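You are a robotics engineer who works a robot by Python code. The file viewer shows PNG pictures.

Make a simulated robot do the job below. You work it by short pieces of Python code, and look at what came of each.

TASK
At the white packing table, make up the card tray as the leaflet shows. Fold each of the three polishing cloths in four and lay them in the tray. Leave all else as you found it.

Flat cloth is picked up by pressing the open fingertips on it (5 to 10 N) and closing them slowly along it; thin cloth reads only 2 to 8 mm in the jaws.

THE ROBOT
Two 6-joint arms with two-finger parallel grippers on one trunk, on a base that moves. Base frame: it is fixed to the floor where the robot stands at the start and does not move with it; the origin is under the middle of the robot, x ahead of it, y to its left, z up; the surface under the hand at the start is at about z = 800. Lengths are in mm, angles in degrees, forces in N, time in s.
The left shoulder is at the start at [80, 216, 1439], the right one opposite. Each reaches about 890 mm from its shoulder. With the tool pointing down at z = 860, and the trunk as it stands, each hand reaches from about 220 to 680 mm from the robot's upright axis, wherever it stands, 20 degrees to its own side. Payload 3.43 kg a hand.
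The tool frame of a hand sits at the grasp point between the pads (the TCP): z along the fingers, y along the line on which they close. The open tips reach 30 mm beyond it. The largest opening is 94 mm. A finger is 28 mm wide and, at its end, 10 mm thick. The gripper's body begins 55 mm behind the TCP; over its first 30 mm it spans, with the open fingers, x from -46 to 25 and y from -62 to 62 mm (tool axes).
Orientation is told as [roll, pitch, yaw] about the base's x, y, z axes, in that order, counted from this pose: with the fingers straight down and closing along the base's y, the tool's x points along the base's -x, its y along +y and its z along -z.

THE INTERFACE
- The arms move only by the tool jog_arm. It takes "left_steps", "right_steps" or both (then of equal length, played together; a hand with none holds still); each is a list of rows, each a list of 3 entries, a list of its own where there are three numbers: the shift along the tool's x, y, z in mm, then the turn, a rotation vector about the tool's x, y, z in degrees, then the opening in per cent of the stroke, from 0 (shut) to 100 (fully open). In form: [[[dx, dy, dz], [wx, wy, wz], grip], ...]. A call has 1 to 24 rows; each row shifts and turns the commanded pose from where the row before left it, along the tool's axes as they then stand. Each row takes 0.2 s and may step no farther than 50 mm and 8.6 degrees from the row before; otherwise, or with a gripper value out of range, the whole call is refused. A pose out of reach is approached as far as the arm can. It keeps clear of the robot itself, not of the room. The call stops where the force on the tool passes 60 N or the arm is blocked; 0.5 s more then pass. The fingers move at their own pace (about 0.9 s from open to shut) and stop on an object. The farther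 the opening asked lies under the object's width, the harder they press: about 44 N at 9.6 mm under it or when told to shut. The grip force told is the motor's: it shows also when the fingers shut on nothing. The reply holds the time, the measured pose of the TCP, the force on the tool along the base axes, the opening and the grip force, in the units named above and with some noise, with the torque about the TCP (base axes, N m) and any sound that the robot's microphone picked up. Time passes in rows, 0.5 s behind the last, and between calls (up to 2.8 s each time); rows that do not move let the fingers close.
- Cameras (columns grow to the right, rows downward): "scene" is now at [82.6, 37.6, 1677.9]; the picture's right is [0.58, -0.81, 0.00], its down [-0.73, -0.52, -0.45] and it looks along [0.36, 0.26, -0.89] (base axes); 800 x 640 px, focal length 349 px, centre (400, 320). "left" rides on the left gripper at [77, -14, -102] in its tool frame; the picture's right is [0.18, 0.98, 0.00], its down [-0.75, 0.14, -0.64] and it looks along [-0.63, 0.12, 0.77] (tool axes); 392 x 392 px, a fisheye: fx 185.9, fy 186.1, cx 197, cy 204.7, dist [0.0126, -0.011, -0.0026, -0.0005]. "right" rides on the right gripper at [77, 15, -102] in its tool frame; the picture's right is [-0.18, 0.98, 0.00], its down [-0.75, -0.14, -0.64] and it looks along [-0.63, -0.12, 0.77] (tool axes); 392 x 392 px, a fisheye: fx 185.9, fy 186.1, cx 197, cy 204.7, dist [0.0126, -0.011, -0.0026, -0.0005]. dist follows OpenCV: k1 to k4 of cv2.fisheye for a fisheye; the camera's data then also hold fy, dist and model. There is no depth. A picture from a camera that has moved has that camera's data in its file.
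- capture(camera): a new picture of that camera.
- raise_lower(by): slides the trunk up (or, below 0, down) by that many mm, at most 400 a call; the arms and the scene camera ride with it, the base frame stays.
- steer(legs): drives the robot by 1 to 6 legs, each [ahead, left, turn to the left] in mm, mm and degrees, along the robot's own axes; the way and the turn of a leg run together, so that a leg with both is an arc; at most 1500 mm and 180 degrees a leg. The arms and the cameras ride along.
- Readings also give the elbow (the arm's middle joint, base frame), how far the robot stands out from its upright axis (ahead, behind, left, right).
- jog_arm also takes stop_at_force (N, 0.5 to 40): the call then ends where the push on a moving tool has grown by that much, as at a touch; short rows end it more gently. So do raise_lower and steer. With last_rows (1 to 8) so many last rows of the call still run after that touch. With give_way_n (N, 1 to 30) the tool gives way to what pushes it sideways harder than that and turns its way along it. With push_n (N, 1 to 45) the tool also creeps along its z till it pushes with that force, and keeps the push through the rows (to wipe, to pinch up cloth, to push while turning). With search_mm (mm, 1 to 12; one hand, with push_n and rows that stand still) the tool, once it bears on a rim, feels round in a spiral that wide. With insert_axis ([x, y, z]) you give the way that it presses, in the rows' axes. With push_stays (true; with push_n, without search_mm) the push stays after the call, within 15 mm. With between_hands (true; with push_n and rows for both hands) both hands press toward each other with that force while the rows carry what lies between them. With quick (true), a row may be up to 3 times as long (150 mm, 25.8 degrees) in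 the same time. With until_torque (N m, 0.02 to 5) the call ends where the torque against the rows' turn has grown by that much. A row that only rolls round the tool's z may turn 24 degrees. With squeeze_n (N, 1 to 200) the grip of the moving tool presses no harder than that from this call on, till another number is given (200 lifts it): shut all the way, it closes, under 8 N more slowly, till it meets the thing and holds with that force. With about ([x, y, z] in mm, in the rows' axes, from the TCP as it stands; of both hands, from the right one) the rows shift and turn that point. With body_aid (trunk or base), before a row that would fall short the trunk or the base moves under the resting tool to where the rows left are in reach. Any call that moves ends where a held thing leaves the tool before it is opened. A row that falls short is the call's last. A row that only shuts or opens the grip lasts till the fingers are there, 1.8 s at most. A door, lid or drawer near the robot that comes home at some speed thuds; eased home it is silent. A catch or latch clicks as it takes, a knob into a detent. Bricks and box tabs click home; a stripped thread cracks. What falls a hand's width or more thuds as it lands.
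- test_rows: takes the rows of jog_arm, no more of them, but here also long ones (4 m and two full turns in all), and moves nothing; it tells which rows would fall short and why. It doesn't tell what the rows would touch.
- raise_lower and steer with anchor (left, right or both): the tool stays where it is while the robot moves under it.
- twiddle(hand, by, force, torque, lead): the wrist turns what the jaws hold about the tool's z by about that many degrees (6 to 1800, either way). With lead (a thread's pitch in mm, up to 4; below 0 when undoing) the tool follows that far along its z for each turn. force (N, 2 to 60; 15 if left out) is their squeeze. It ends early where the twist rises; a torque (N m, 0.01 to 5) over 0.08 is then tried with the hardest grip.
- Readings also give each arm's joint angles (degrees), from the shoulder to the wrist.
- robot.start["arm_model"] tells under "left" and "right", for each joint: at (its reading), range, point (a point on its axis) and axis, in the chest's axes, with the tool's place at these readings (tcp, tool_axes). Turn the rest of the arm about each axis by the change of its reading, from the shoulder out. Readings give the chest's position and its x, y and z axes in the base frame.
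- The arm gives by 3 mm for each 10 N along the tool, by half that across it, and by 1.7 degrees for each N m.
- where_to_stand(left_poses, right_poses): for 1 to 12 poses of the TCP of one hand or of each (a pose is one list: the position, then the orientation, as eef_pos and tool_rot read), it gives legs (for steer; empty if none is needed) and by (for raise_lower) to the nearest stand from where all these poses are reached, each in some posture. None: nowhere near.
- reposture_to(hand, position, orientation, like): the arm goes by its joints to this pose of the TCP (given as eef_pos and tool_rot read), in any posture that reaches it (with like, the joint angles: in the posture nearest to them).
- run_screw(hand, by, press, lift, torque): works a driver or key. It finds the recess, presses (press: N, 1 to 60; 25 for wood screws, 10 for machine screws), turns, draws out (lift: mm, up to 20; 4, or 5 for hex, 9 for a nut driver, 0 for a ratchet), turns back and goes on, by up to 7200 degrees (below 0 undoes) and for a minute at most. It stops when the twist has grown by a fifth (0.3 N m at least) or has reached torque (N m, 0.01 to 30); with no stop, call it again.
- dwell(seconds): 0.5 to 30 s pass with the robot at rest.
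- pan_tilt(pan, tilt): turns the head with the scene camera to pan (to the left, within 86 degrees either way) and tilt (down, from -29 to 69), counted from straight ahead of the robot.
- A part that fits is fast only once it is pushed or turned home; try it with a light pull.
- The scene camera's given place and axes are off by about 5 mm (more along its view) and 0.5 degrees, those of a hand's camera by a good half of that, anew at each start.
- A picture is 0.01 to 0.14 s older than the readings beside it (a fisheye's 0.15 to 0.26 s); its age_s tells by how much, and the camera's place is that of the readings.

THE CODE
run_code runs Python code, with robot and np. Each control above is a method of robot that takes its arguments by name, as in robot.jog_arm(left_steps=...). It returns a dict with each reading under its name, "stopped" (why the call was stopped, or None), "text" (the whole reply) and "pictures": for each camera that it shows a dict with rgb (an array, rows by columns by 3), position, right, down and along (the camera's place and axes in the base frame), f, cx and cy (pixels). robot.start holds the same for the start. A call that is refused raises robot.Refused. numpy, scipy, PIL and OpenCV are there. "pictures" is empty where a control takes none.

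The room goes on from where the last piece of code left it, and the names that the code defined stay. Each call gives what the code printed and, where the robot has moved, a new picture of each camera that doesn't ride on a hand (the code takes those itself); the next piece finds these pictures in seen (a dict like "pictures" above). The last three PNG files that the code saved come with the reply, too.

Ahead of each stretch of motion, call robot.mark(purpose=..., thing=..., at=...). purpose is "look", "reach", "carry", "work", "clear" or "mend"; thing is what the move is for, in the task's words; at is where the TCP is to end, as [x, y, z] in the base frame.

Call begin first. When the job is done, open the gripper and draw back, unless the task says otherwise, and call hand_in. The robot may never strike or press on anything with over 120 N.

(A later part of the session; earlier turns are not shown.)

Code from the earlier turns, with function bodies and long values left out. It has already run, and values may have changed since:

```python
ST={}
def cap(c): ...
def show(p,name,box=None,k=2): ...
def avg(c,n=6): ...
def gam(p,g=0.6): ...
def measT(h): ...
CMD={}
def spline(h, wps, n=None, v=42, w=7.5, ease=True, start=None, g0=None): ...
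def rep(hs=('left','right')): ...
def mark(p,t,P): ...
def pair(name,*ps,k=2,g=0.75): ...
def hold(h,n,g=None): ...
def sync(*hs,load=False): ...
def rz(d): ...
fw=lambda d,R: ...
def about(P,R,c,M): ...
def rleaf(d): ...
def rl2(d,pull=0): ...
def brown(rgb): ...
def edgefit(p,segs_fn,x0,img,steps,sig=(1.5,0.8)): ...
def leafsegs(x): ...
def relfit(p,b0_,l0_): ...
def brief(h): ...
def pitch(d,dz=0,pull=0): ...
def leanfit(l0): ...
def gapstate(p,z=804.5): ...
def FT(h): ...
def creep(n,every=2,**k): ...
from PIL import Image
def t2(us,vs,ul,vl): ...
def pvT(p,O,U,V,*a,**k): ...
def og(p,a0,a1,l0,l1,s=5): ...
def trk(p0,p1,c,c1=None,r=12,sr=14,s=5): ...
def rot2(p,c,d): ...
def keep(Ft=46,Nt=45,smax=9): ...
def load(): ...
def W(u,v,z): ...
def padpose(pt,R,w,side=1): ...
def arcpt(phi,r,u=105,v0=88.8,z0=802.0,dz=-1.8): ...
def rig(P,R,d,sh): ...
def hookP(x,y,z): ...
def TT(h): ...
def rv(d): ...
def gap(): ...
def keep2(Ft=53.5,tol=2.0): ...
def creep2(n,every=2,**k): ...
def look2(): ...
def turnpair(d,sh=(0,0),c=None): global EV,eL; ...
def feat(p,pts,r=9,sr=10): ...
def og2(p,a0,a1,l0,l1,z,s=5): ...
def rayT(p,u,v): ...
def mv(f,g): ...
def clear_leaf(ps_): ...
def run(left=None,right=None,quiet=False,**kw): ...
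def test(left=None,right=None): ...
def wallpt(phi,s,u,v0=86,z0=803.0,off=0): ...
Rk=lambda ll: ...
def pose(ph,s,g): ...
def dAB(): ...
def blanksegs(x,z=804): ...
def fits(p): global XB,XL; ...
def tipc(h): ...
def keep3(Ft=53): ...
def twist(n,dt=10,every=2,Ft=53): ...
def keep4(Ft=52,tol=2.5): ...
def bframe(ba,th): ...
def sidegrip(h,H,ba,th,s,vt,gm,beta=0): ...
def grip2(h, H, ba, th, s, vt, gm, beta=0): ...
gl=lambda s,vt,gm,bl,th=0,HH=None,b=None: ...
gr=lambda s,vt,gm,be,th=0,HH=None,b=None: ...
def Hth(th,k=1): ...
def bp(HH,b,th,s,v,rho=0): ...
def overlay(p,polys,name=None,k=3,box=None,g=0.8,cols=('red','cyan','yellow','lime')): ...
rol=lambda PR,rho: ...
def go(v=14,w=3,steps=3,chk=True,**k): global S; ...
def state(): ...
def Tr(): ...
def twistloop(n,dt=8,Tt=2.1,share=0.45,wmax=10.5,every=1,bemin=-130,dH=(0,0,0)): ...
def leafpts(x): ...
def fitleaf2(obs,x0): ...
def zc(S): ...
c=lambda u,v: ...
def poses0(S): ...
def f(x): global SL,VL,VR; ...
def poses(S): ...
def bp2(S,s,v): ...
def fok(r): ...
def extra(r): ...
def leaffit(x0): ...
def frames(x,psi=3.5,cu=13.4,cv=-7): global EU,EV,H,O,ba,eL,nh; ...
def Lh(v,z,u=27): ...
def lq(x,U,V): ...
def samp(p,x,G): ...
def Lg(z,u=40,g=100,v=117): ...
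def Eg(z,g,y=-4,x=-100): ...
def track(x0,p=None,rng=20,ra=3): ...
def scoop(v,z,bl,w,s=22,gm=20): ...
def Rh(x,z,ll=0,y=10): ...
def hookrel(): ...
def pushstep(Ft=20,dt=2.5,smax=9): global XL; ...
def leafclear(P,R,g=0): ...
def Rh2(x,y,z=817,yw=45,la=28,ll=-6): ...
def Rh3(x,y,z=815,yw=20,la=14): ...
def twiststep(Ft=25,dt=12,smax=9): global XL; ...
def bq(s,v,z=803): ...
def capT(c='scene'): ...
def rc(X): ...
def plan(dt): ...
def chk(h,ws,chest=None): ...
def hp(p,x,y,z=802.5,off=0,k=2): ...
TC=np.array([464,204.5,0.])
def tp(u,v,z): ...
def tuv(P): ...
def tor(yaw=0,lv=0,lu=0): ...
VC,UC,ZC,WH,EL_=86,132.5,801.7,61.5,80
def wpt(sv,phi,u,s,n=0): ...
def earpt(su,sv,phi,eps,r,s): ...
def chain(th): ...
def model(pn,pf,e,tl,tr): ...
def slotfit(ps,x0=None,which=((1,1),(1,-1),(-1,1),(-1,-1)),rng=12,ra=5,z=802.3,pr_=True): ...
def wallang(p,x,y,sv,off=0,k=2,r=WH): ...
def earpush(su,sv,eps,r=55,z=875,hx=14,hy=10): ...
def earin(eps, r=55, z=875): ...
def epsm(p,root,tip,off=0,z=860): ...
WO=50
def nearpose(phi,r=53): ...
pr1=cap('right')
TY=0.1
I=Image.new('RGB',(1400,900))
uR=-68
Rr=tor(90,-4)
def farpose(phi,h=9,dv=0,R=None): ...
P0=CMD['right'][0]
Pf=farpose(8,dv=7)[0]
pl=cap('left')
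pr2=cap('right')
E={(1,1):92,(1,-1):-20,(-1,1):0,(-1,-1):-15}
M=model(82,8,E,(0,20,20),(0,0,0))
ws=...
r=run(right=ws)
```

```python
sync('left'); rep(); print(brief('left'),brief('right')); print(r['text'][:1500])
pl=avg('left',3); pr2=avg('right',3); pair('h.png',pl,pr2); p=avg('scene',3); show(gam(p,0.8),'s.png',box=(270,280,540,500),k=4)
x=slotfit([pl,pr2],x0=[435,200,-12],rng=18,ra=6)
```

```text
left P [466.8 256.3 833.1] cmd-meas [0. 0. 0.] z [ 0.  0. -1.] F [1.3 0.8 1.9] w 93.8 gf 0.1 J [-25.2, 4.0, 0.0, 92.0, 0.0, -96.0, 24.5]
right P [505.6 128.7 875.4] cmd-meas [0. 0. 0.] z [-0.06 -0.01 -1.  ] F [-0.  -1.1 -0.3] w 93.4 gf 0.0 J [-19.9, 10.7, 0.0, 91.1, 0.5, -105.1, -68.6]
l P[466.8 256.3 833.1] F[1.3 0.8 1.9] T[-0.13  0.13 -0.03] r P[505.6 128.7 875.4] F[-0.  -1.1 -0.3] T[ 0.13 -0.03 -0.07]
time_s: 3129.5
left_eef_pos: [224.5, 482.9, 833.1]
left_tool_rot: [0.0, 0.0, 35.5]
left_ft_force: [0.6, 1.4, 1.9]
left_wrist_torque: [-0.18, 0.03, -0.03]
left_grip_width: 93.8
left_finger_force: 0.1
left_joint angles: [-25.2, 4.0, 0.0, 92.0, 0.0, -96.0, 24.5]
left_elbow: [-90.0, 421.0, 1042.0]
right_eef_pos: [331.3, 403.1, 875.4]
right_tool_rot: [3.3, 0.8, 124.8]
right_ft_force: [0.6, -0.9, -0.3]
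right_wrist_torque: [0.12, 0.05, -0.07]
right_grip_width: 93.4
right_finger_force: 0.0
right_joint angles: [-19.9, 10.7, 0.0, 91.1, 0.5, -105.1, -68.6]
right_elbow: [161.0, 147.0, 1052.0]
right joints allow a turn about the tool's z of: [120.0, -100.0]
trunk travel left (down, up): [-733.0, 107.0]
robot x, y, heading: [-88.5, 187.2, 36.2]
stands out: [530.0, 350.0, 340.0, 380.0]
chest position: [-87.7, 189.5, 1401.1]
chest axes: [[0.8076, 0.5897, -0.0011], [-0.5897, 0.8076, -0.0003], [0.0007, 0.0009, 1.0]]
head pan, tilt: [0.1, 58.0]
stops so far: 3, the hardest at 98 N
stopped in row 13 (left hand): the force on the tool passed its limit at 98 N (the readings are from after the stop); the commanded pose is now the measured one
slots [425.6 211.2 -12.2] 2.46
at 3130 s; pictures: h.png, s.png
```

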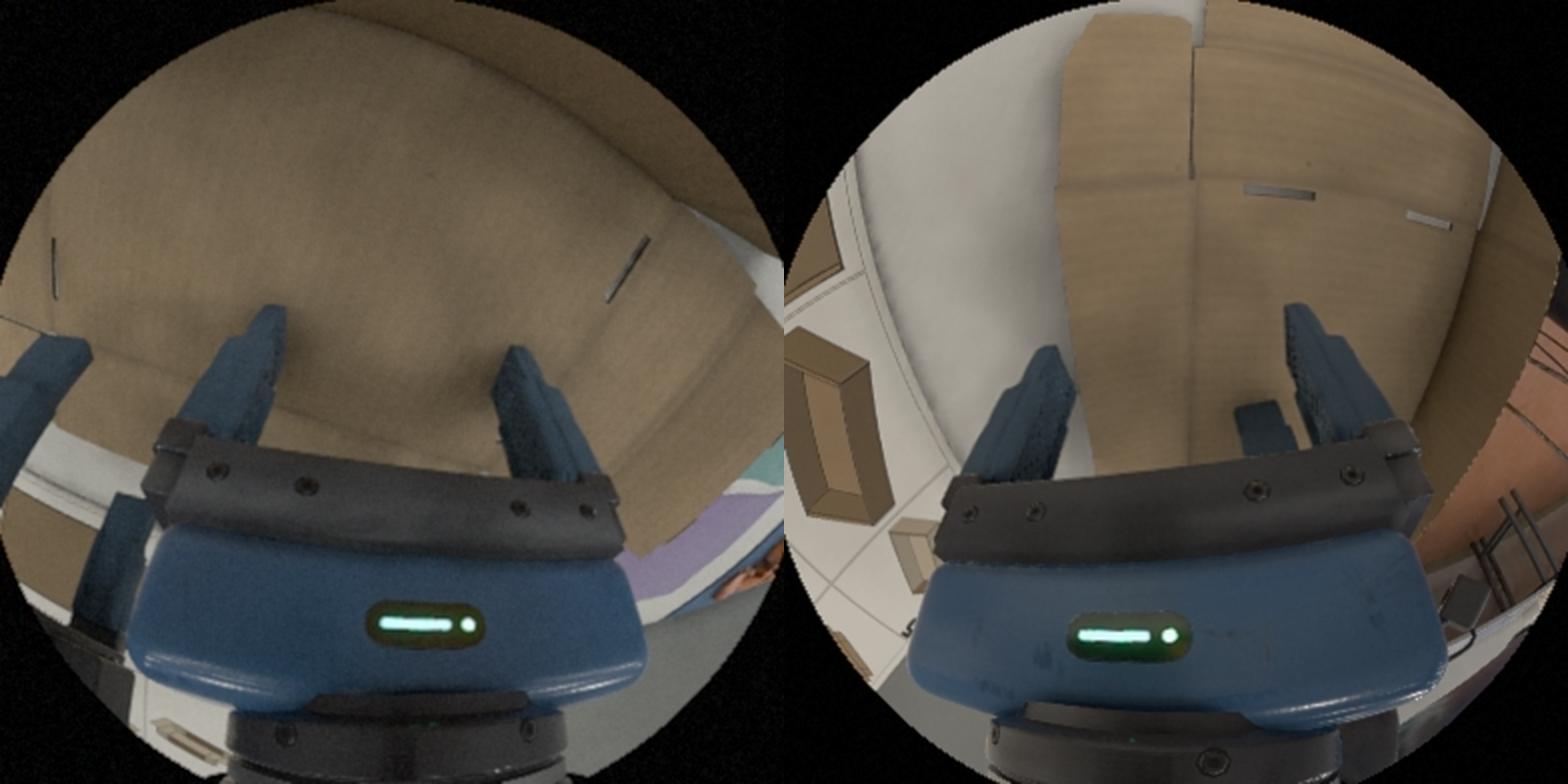

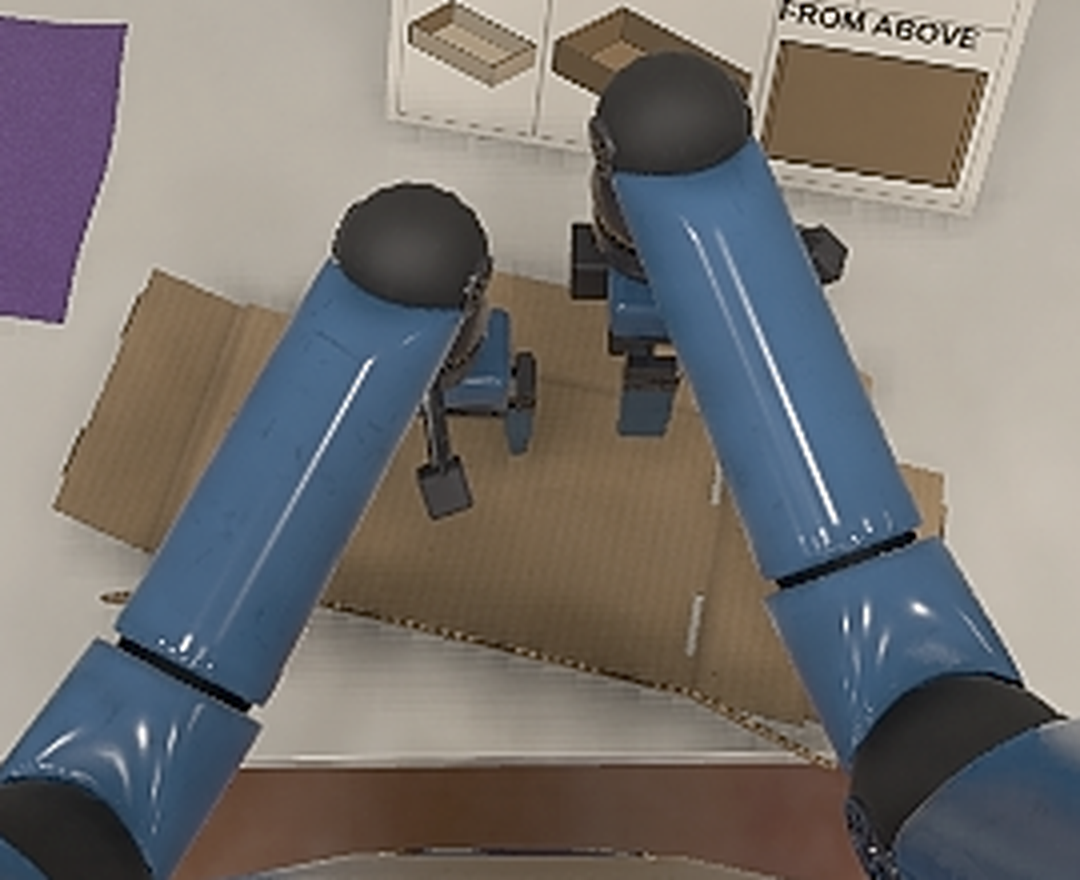

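```python
print(wallang(pr2,1062,300,1,784))
xl=slotfit([pl],x0=x,rng=6,ra=2); xr=slotfit([pr2],x0=x,rng=6,ra=2,which=((-1,1),(-1,-1)))
TC[:2]=[424,211.5]; TY=-12.2; print(wallang(pr2,1062,300,1,784))
uR=-88; Rr=tor(90,-4); Pf=farpose(8,dv=7)[0]
Pm,Rm=CMD['left']
a=spline('left',[(Pm+[0,-2,7],Rm,70),(tp(34,26,840),tor(0),70),(tp(34,26,823),tor(0),70)],n=9)
b=spline('right',[(Pf+[0,0,28],Rr,100),(Pf,Rr,100)],n=9)
assert test(a,b)
mark('mend','far long wall of the card tray',Pf)
r=run(a,b); assert not r['stopped']
pl=cap('left'); pr2=cap('right'); x=slotfit([pl,pr2]); p=cap('scene')
E={(1,1):96,(1,-1):-20,(-1,1):0,(-1,-1):-15}
M=model(82,8,E,(0,20,20),(0,0,0))
overlay(pl,M,'a.png',k=2.2,cols=('red','cyan')); overlay(pr2,M,'b.png',k=2.2,cols=('red','cyan')); overlay(p,M,'s.png',k=4,box=(270,280,540,500),cols=('red','cyan'))
```

```text
[88.6, -49.4]
slots [427.1 210.8 -11.6] 0.95
slots [426.6 211.2 -12.6] 1.58
[15.7, 15.7]
left P [455.2 238.5 832.9] cmd-meas [ 1.4  0.8 -9.9] z [ 0. -0. -1.] F [-1.4  6.2 25.3] w 65.8 gf 0.1 J [-28.2, 4.0, 0.0, 91.7, 0.0, -95.6, 16.4]
right P [507.5 102.  835.1] cmd-meas [ 4.   0.6 -0.8] z [-0.07  0.01 -1.  ] F [ 0.9 -0.5 -0.7] w 93.4 gf 0.1 J [-15.5, 10.0, 0.0, 84.4, 1.7, -98.1, -62.3]
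slots [424.6 209.4 -12.7] 2.9
at 3133 s; pictures: scene, a.png, b.png, s.png
```

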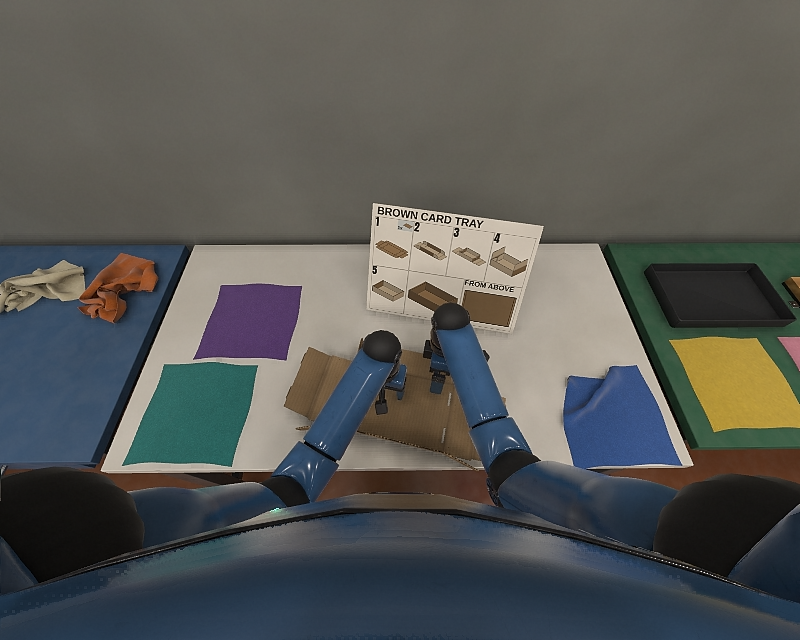

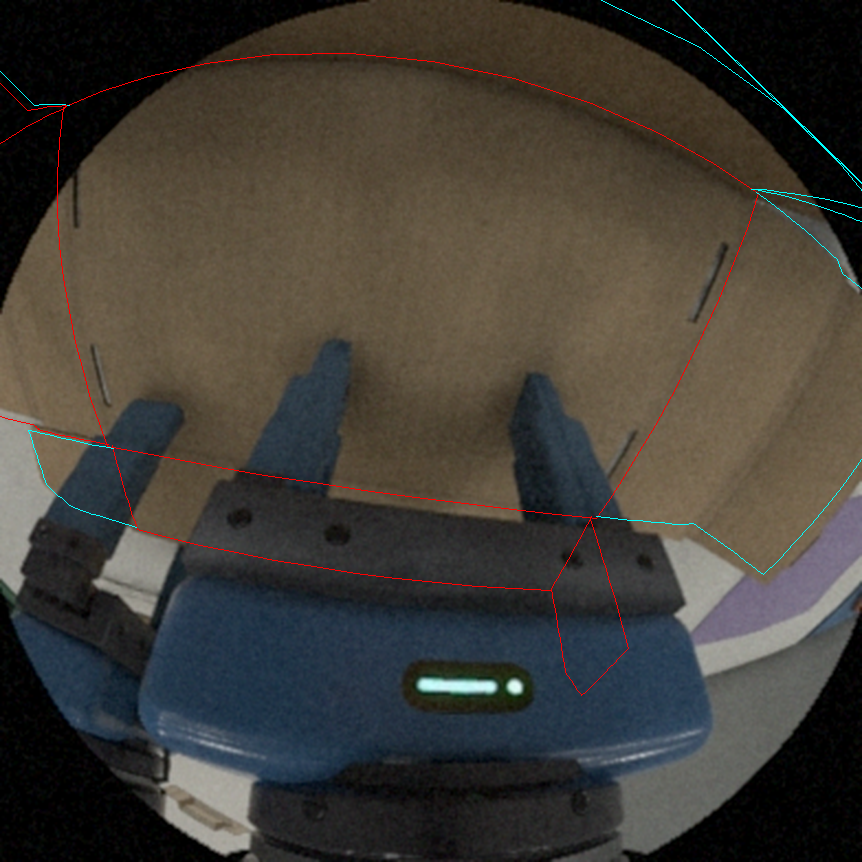

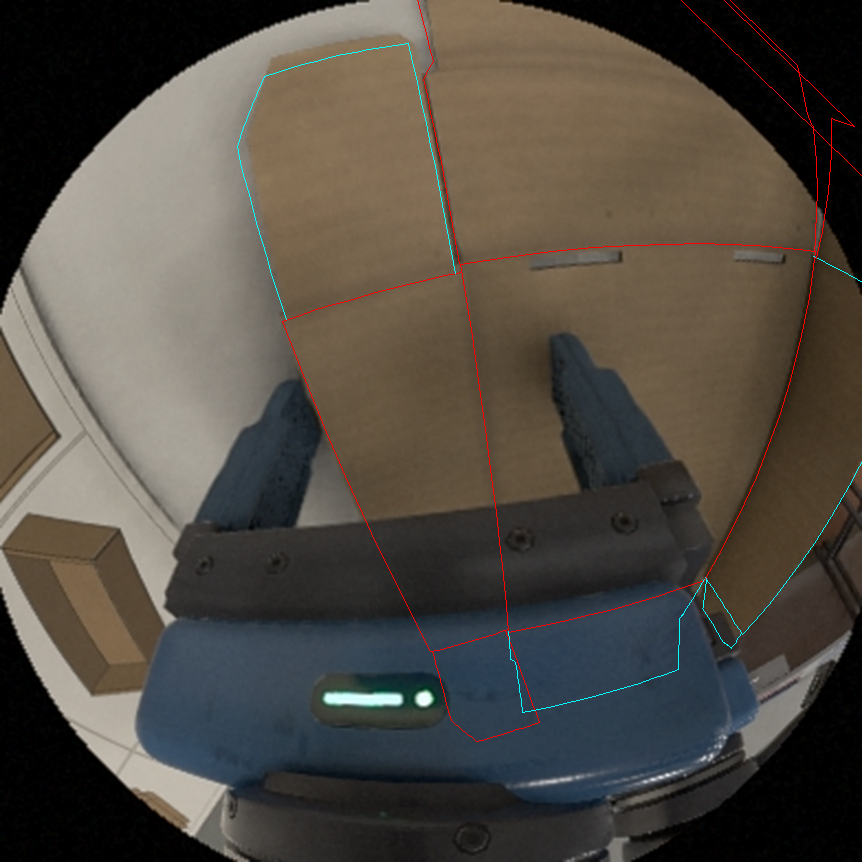

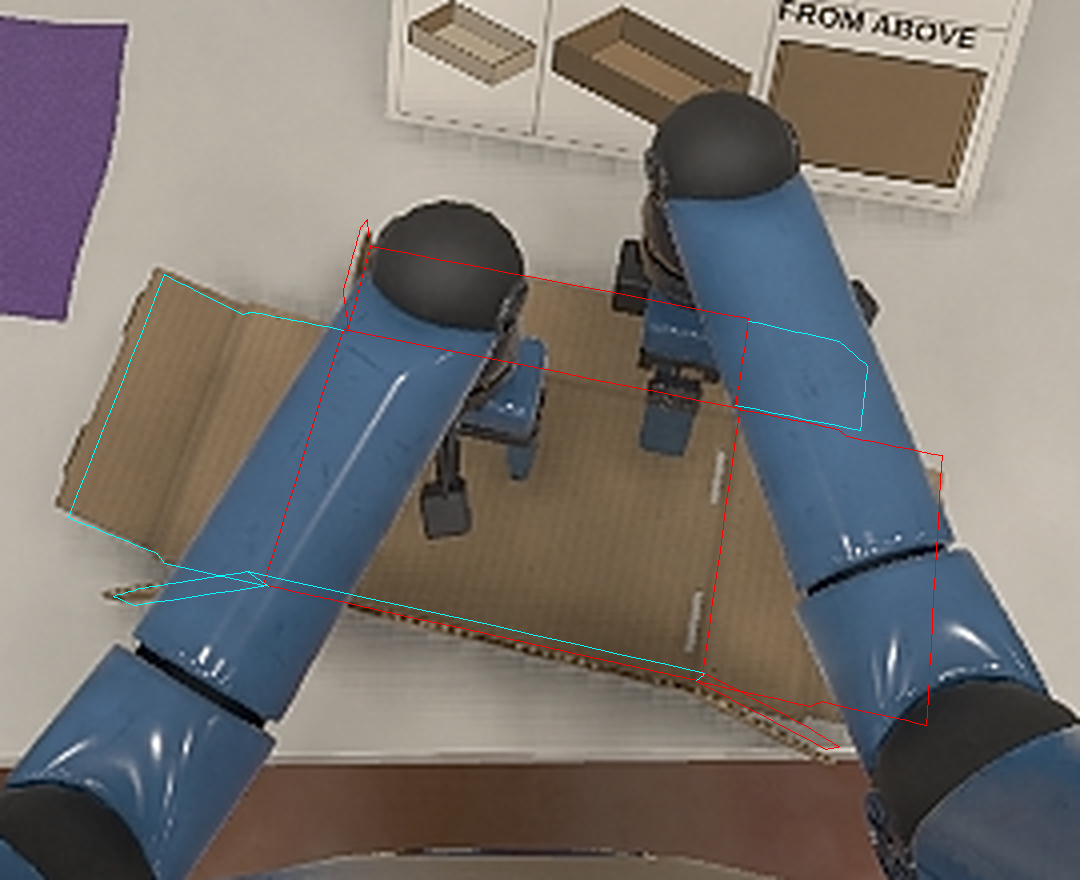

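```python
TC[:2]=[424,210.5]; TY=-12.5; sync('right'); Rr=tor(90,-4)
ws=[farpose(9,h=8.5,dv=1),farpose(10,dv=-1.5)]+[farpose(f,h,dv=-1.5) for f,h in ((14,10),(19,11),(26,12),(34,13),(42,14),(50,15),(58,16),(66,17),(74,18),(81,19),(86,20))]
mark('work','raise the far long wall of the card tray',tp(uR,VC,868))
r=run(right=ws,stop_at_force=15); print(brief('left'))
pl=cap('left'); pr2=cap('right'); x=slotfit([pl,pr2]); pair('h.png',pl,pr2)
```

```text
right P [450.9 114.6 878.4] cmd-meas [-3.   0.4 -2.2] z [-0.06  0.02 -1.  ] F [ 4.6 -2.7  2.2] w 94.1 gf 1.8 J [-19.6, 2.0, 0.0, 102.1, 2.4, -107.1, -57.1]
l P[455.2 238.5 832.9] F[-1.9  6.1 25.4] T[-0.17  0.37  0.07]
slots [424.3 210.4 -12.8] 2.46
at 3136 s; pictures: scene, h.png
```

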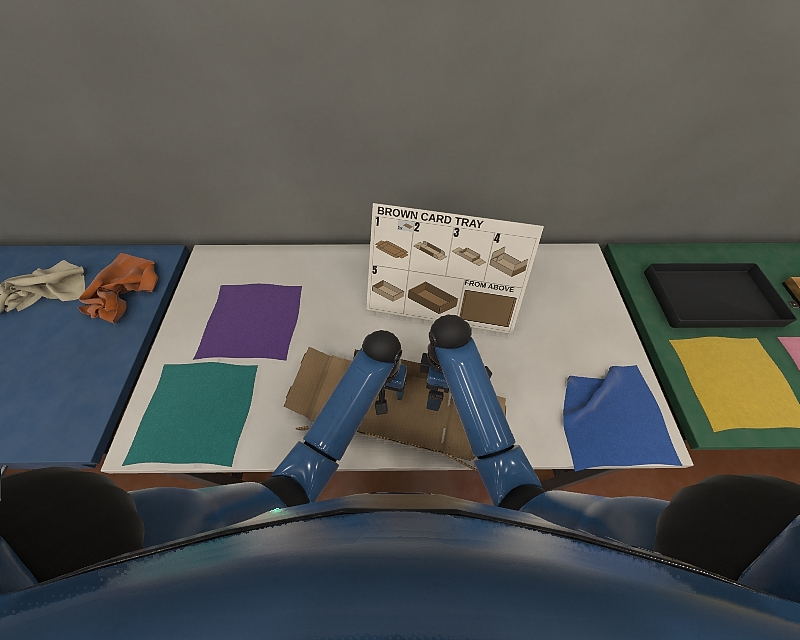

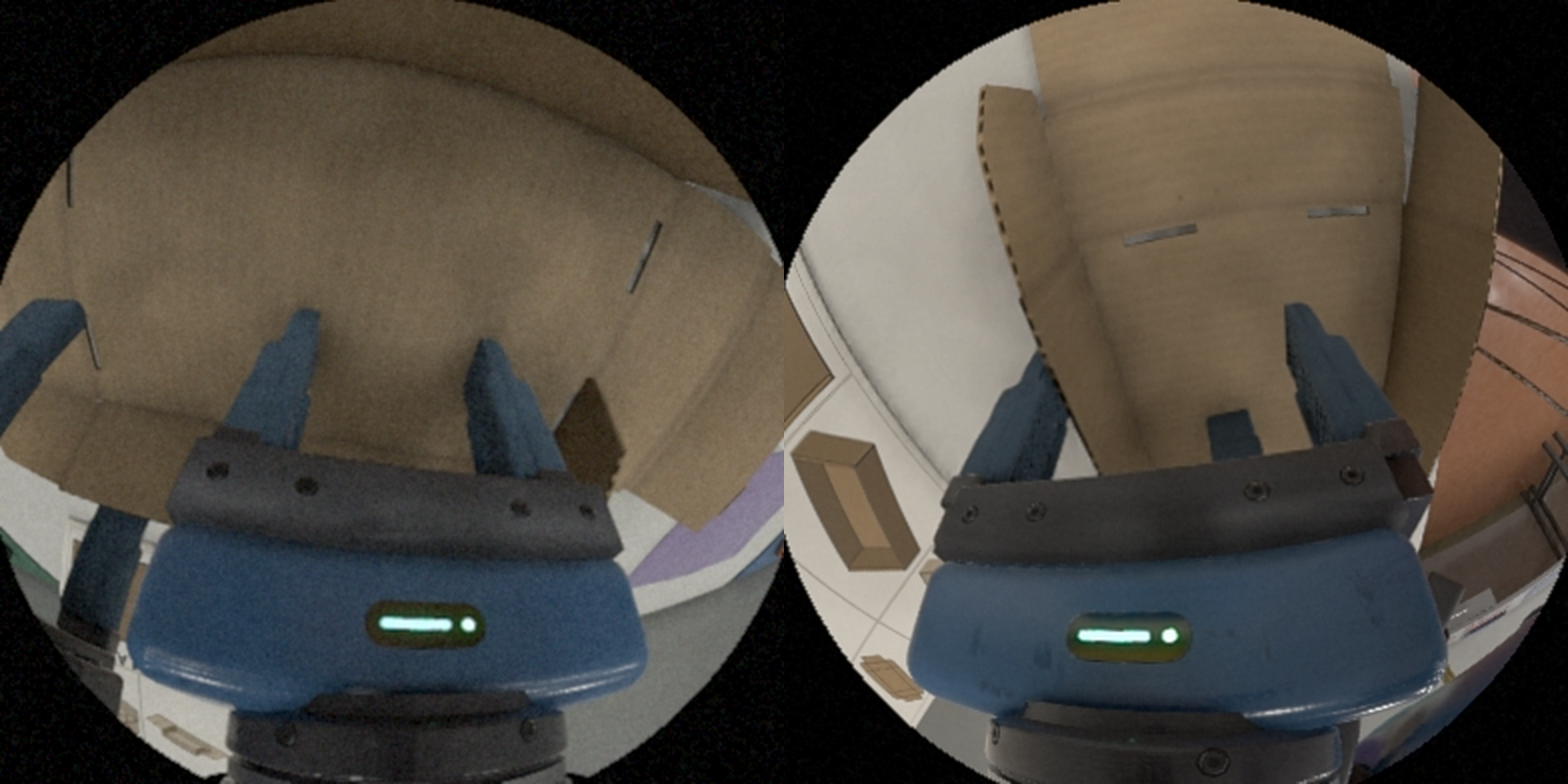

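```python
Rr=tor(90); Pq=tp(uR,VC,869.5)
P0,R0_=CMD['right']; v0=tuv(P0)[1]
ws=spline('right',[(Pq,Rr,0)],n=6,ease=False); ws=[(P_,R_,max(0,100-100*(k+0.6)/6)) for k,(P_,R_,g_) in enumerate(ws)]+[(Pq,Rr,0)]*4
r=run(right=ws); assert not r['stopped'] and 0.8<ST['right_grip_width']<4
Pm,Rm=measT('left')
TC[:2]=[445,205]; TY=0
def earout(su,sv,eps,r=52,hx=14,hy=10):
    # finger centre (u,v) when it pushes on the outer side of an ear
    e=np.radians(eps); d=hx*abs(np.cos(e))+hy*abs(np.sin(e))+1.4
    return su*(UC-3+r*np.cos(e)+d*np.sin(e)), sv*(VC-r*np.sin(e)+d*np.cos(e))
u,v=earout(1,-1,-38); v-=10
a=spline('left',[(Pm+[0,0,8],Rm,70),(Pm+[-10,8,78],Rm,0),(tp(u,v,912),tor(0),0)],n=14)
b=hold('right',4)+spline('right',[(tp(uR,VC,869.5),tor(90),0)],n=7); b+=spline('right',[(tp(uR,VC,860),tor(90),0)],n=3,start=b[-1][:2],ease=False)
assert test(a,b)
mark('reach','near left ear of the card tray',tp(u,v,912))
r=run(a,b)
pl=cap('left'); pr2=cap('right'); x=slotfit([pl,pr2]); pair('h.png',pl,pr2)
```

```text
right P [488.3 106.5 870.6] cmd-meas [ 0.6 -0.5 -1.1] z [-0.01  0.   -1.  ] F [-0.8 -0.3  2.7] w 1.8 gf 44.0 J [-17.5, 5.7, 0.0, 96.3, 0.5, -102.7, -59.6]
left P [300.4 364.1 911.3] cmd-meas [ 2.  -0.1  0.7] z [ 0. -0. -1.] F [1.1 1.  0.9] w 0.0 gf 33.5 J [-16.6, -25.9, 0.0, 132.7, 0.2, -106.7, 17.2]
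right P [533.  117.1 870.6] cmd-meas [ -2.   -0.1 -10.6] z [-0.01  0.   -1.  ] F [-3.7 -2.2 25.8] w 1.8 gf 44.5 J [-17.3, 13.2, 0.0, 86.6, 0.2, -100.5, -72.6]
slots [451.1 205.4  -0.5] 2.06
at 3143 s; pictures: scene, h.png
```

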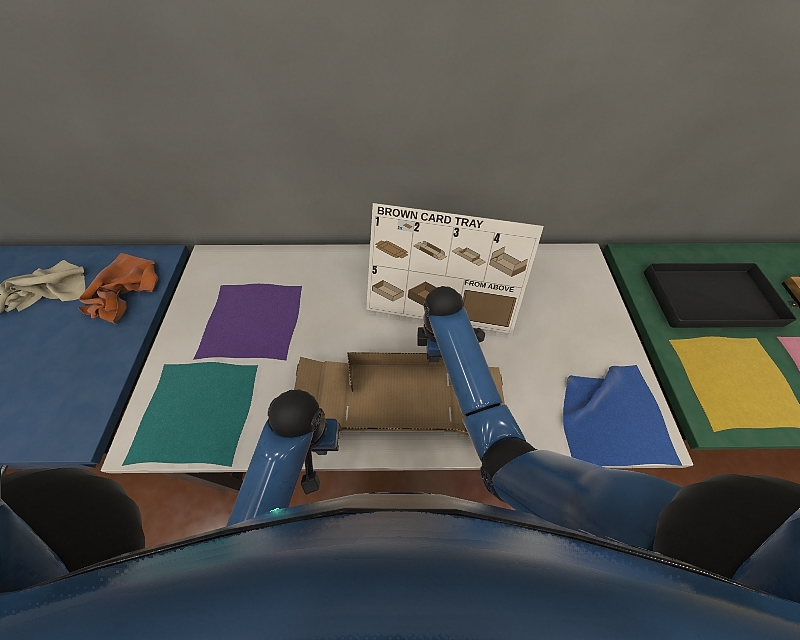

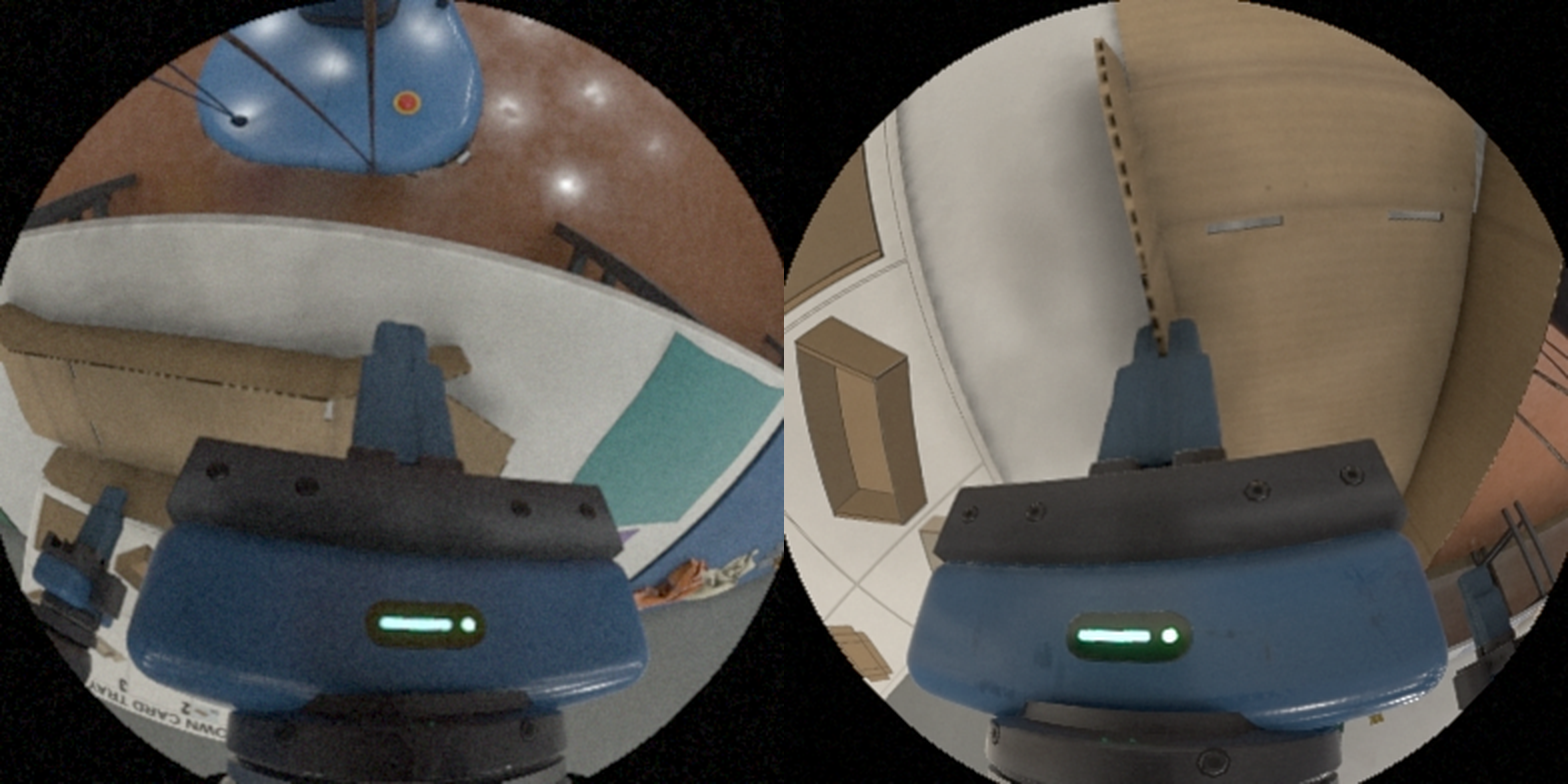

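```python
TC[:2]=[448,205.4]; TY=-0.3; R=tor(0)
def earpose(su,sv,eps,lean,z=862,r=50,R=None,hx=14,hy=10):
    u,v=earout(su,sv,eps,r,hx,hy); return tp(u,v+sv*lean,z),R,0
lean=lambda e: np.interp(e,[-40,-20,40,90,140],[18,16,6,8,11])
ws=spline('left',[(earpose(1,-1,-36,20,z=880)[0],R,0),(earpose(1,-1,-30,17)[0],R,0)],n=4,ease=False)
ws+=[earpose(1,-1,e,lean(e),R=R) for e in (-18,-4,11,26,41,56,71,86,100,113,125,135,141,141)]
assert test(ws); mark('work','fold in the near left ear of the card tray',ws[-1][0])
r=run(ws,stop_at_force=14); print(brief('right'))
pl=cap('left'); p=cap('scene'); pair('h.png',pl); show(gam(p,0.8),'s.png',box=(270,300,540,480),k=4)
```

```text
>> stopped in row 11 (left hand): the force on the tool changed by as much as was asked; the commanded pose now lies on the row's line, as far along as the tool got ["stopped in row 11 (left hand): the force on the tool changed by as much as was asked; the commanded pose now lies on the row's line, as far along as the tool got"]
left P [389.8 374.1 863.9] cmd-meas [0. 0. 0.] z [-0.  0. -1.] F [-0.9  0.9  4.3] w 0.0 gf 33.9 J [-9.5, -12.9, 0.0, 114.7, -0.2, -102.1, 9.7]
r P[536.5 116.9 870.5] F[ 1.5 -0.6  2.2] T[-0.    0.01 -0.37]
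at 3150 s; pictures: scene, h.png, s.png
```

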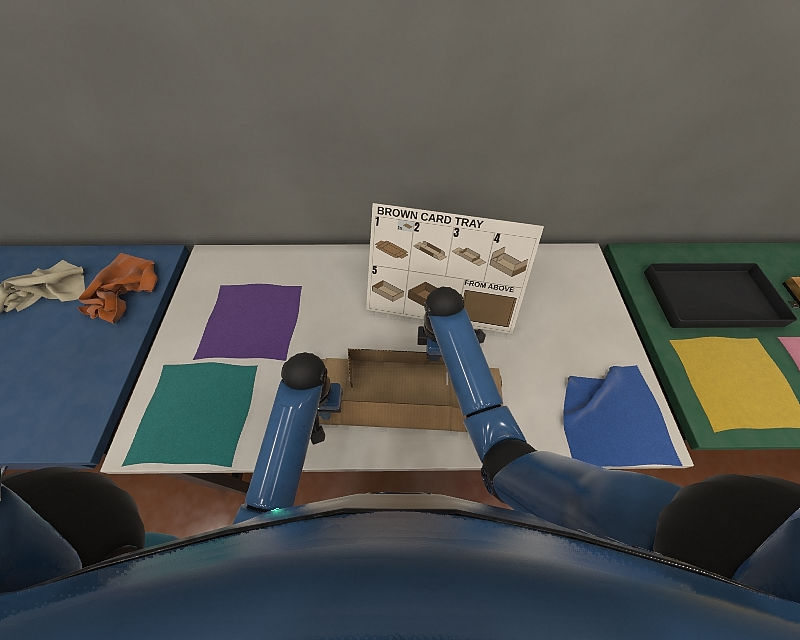

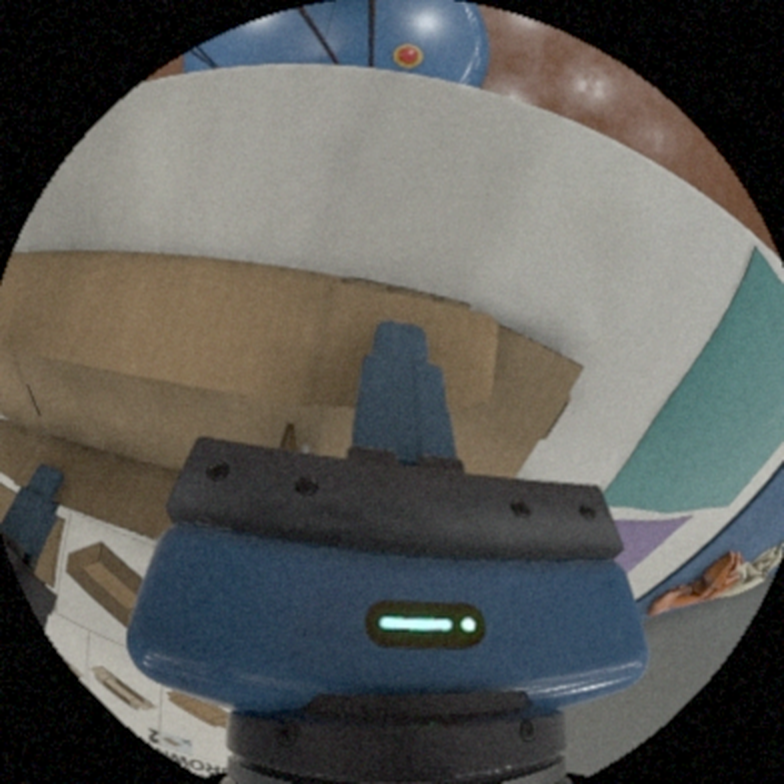

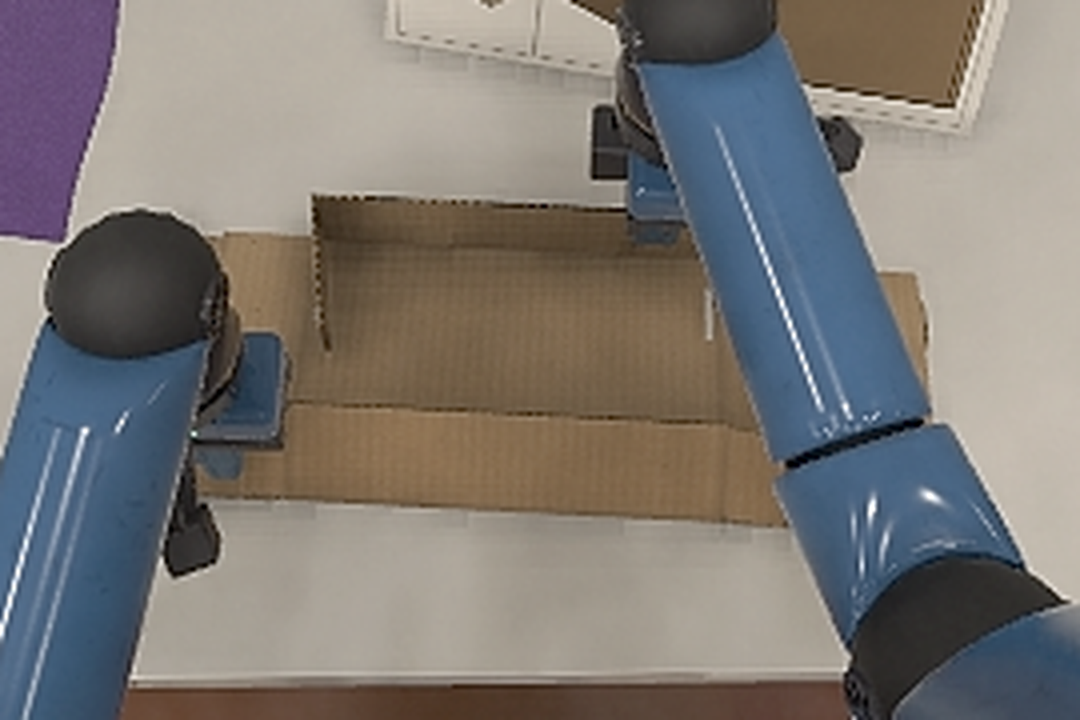

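```python
sync(); WO=55
def f1pose(u,v,z,yaw,ty,tx,w=WO):
    # pose from the centre of the -y fingertip's end face
    R=tor(yaw)@rv([tx,0,0])@rv([0,-ty,0]); return tp(u,v,z)-R@np.array([0,-(w/2+5),30]),R,w/0.94
for ty,tx in((12,3),):
    P,R,g=f1pose(192,-123,811,-45,ty,tx); print('z',(rz(TY).T@R[:,2]).round(2)); print(np.array([tuv(P+R@[x_,y_,30]) for y_ in(-WO/2-10,-WO/2,WO/2,WO/2+10) for x_ in(-14,14)]).round(1))
P0,R0_=CMD['left']
a=spline('left',[(P0+[-30,0,10],R0_,0),(P0+[-62,4,18],R0_,0),f1pose(190,-128,868,-45,12,3)],n=12)
PR,RR=CMD['right']
b=hold('right',6)+spline('right',[(tp(uR,VC-1,869),tor(90),0),(tp(uR,VC-1,860.5),tor(90),0)],n=6)
assert test(a,b); mark('mend','near left ear of the card tray',a[-1][0])
r=run(a,b)
pl=cap('left'); pr2=cap('right'); x=slotfit([pr2],which=((-1,1),(-1,-1))); p=cap('scene')
E={(1,1):96,(1,-1):-12,(-1,1):0,(-1,-1):-15}
M=model(80,90,E,(0,20,20),(0,0,0))
overlay(pl,M,'a.png',k=2.6,cols=('red','cyan')); overlay(p,M,'s.png',k=4,box=(270,300,540,480),cols=('red','cyan'))
```

```text
z [ 0.11 -0.18 -0.98]
[[ 178.9 -116.7  814.2]
 [ 198.  -136.3  808.4]
 [ 186.  -109.7  813.6]
 [ 205.1 -129.3  807.8]
 [ 224.8  -70.8  810.8]
 [ 243.9  -90.4  805. ]
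 [ 231.9  -63.8  810.2]
 [ 251.   -83.4  804.4]]
left P [338.4 425.8 893. ] cmd-meas [ 2.3 -1.4  2.6] z [ 0.11 -0.19 -0.98] F [ 0.9  1.6 -0.1] w 55.3 gf 0.1 J [13.1, -24.3, 0.0, 127.4, 12.3, -99.2, -55.8]
right P [533.3 117.1 870.5] cmd-meas [ -0.8  -0.1 -10. ] z [-0.  0. -1.] F [-0.7 -2.7 24.1] w 1.8 gf 43.8 J [-17.3, 12.8, 0.0, 87.1, 0.2, -99.9, -72.9]
slots [4.515e+02 2.045e+02 1.000e-01] 1.53
at 3153 s; pictures: scene, a.png, s.png
```

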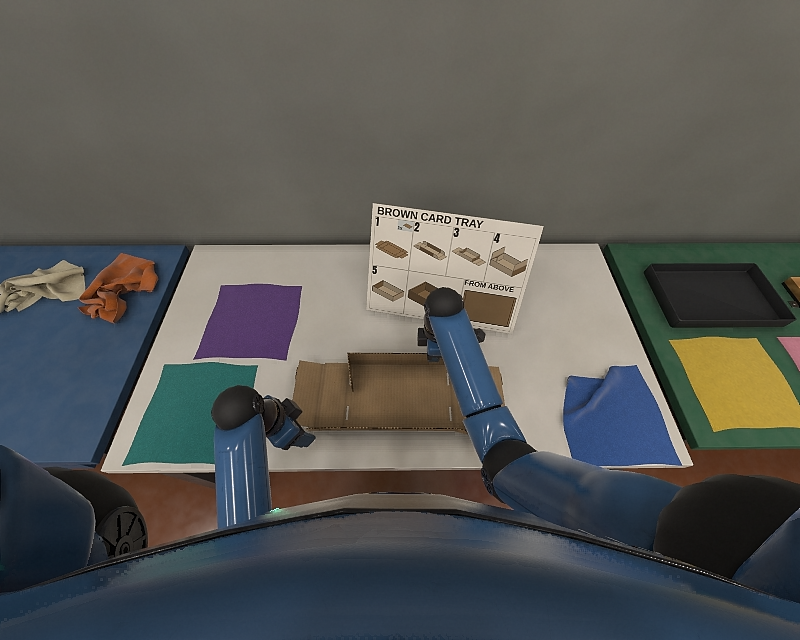

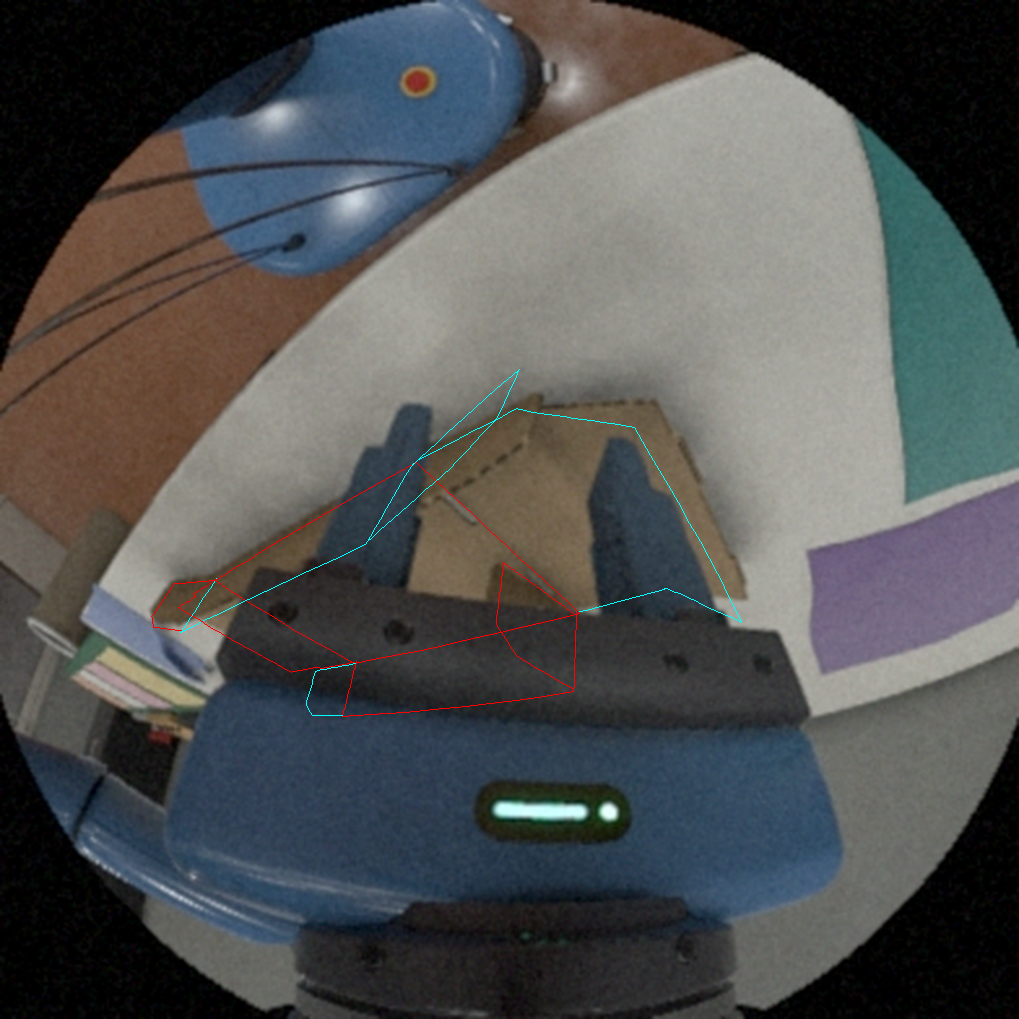

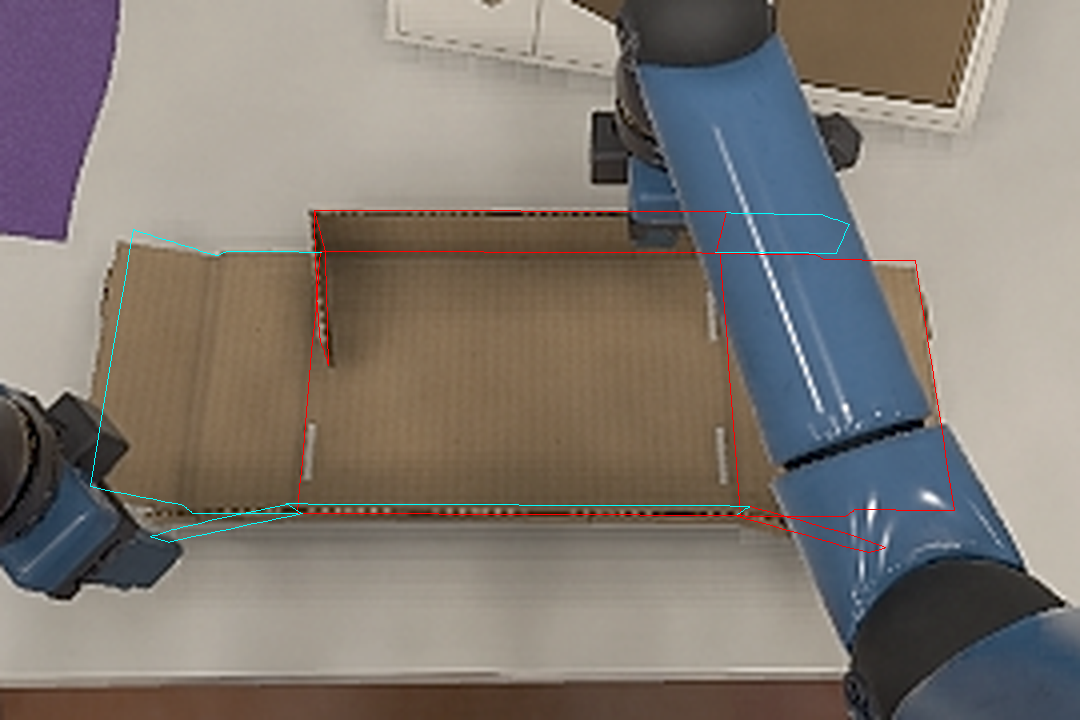

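```python
TC[:2]=[448,205.2]; TY=0
a=spline('left',[f1pose(192,-113,850,-45,12,3),f1pose(192,-111,810.5,-45,12,3)],n=5)
def f1ear(eps,lean,z,yaw,ty,tx,r=58):
    e=np.radians(eps); n=np.array([-np.sin(e),np.cos(e)])   # inward normal in (u,v)
    R=tor(yaw); ex=(rz(TY).T@R[:,0])[[1,0]]; ey=(rz(TY).T@R[:,1])[[1,0]]
    cs=[sx*14*ex+sy*5*ey for sx in(-1,1) for sy in(-1,1)]; c=max(cs,key=lambda c:c@n)
    q=np.array([UC-3+r*np.cos(e),-VC-lean+r*np.sin(e)])-n*1.4-c
    return f1pose(q[0],q[1],z,yaw,ty,tx)
a+=[f1ear(e,2,z,-45,12,3) for e,z in((2,810.5),(9,810.5),(16,811),(24,812),(33,816))]
assert test(a); mark('work','fold in the near left ear of the card tray',f1ear(150,11,828,0,0,0)[0])
r=run(a); print(brief('right'))
pl=cap('left'); p=cap('scene'); pair('h.png',pl); show(gam(p,0.8),'s.png',box=(270,300,540,480),k=4)
```

```text
left P [395.  420.  840.9] cmd-meas [ 1.6 -1.1  2.7] z [ 0.11 -0.19 -0.98] F [1.5 0.8 1.6] w 55.3 gf 0.0 J [9.0, -15.9, 0.0, 112.1, 11.8, -91.4, -52.9]
r P[533.7 116.8 870.5] F[-0.1 -2.9 23. ] T[ 0.28  0.31 -0.33]
at 3155 s; pictures: scene, h.png, s.png
```

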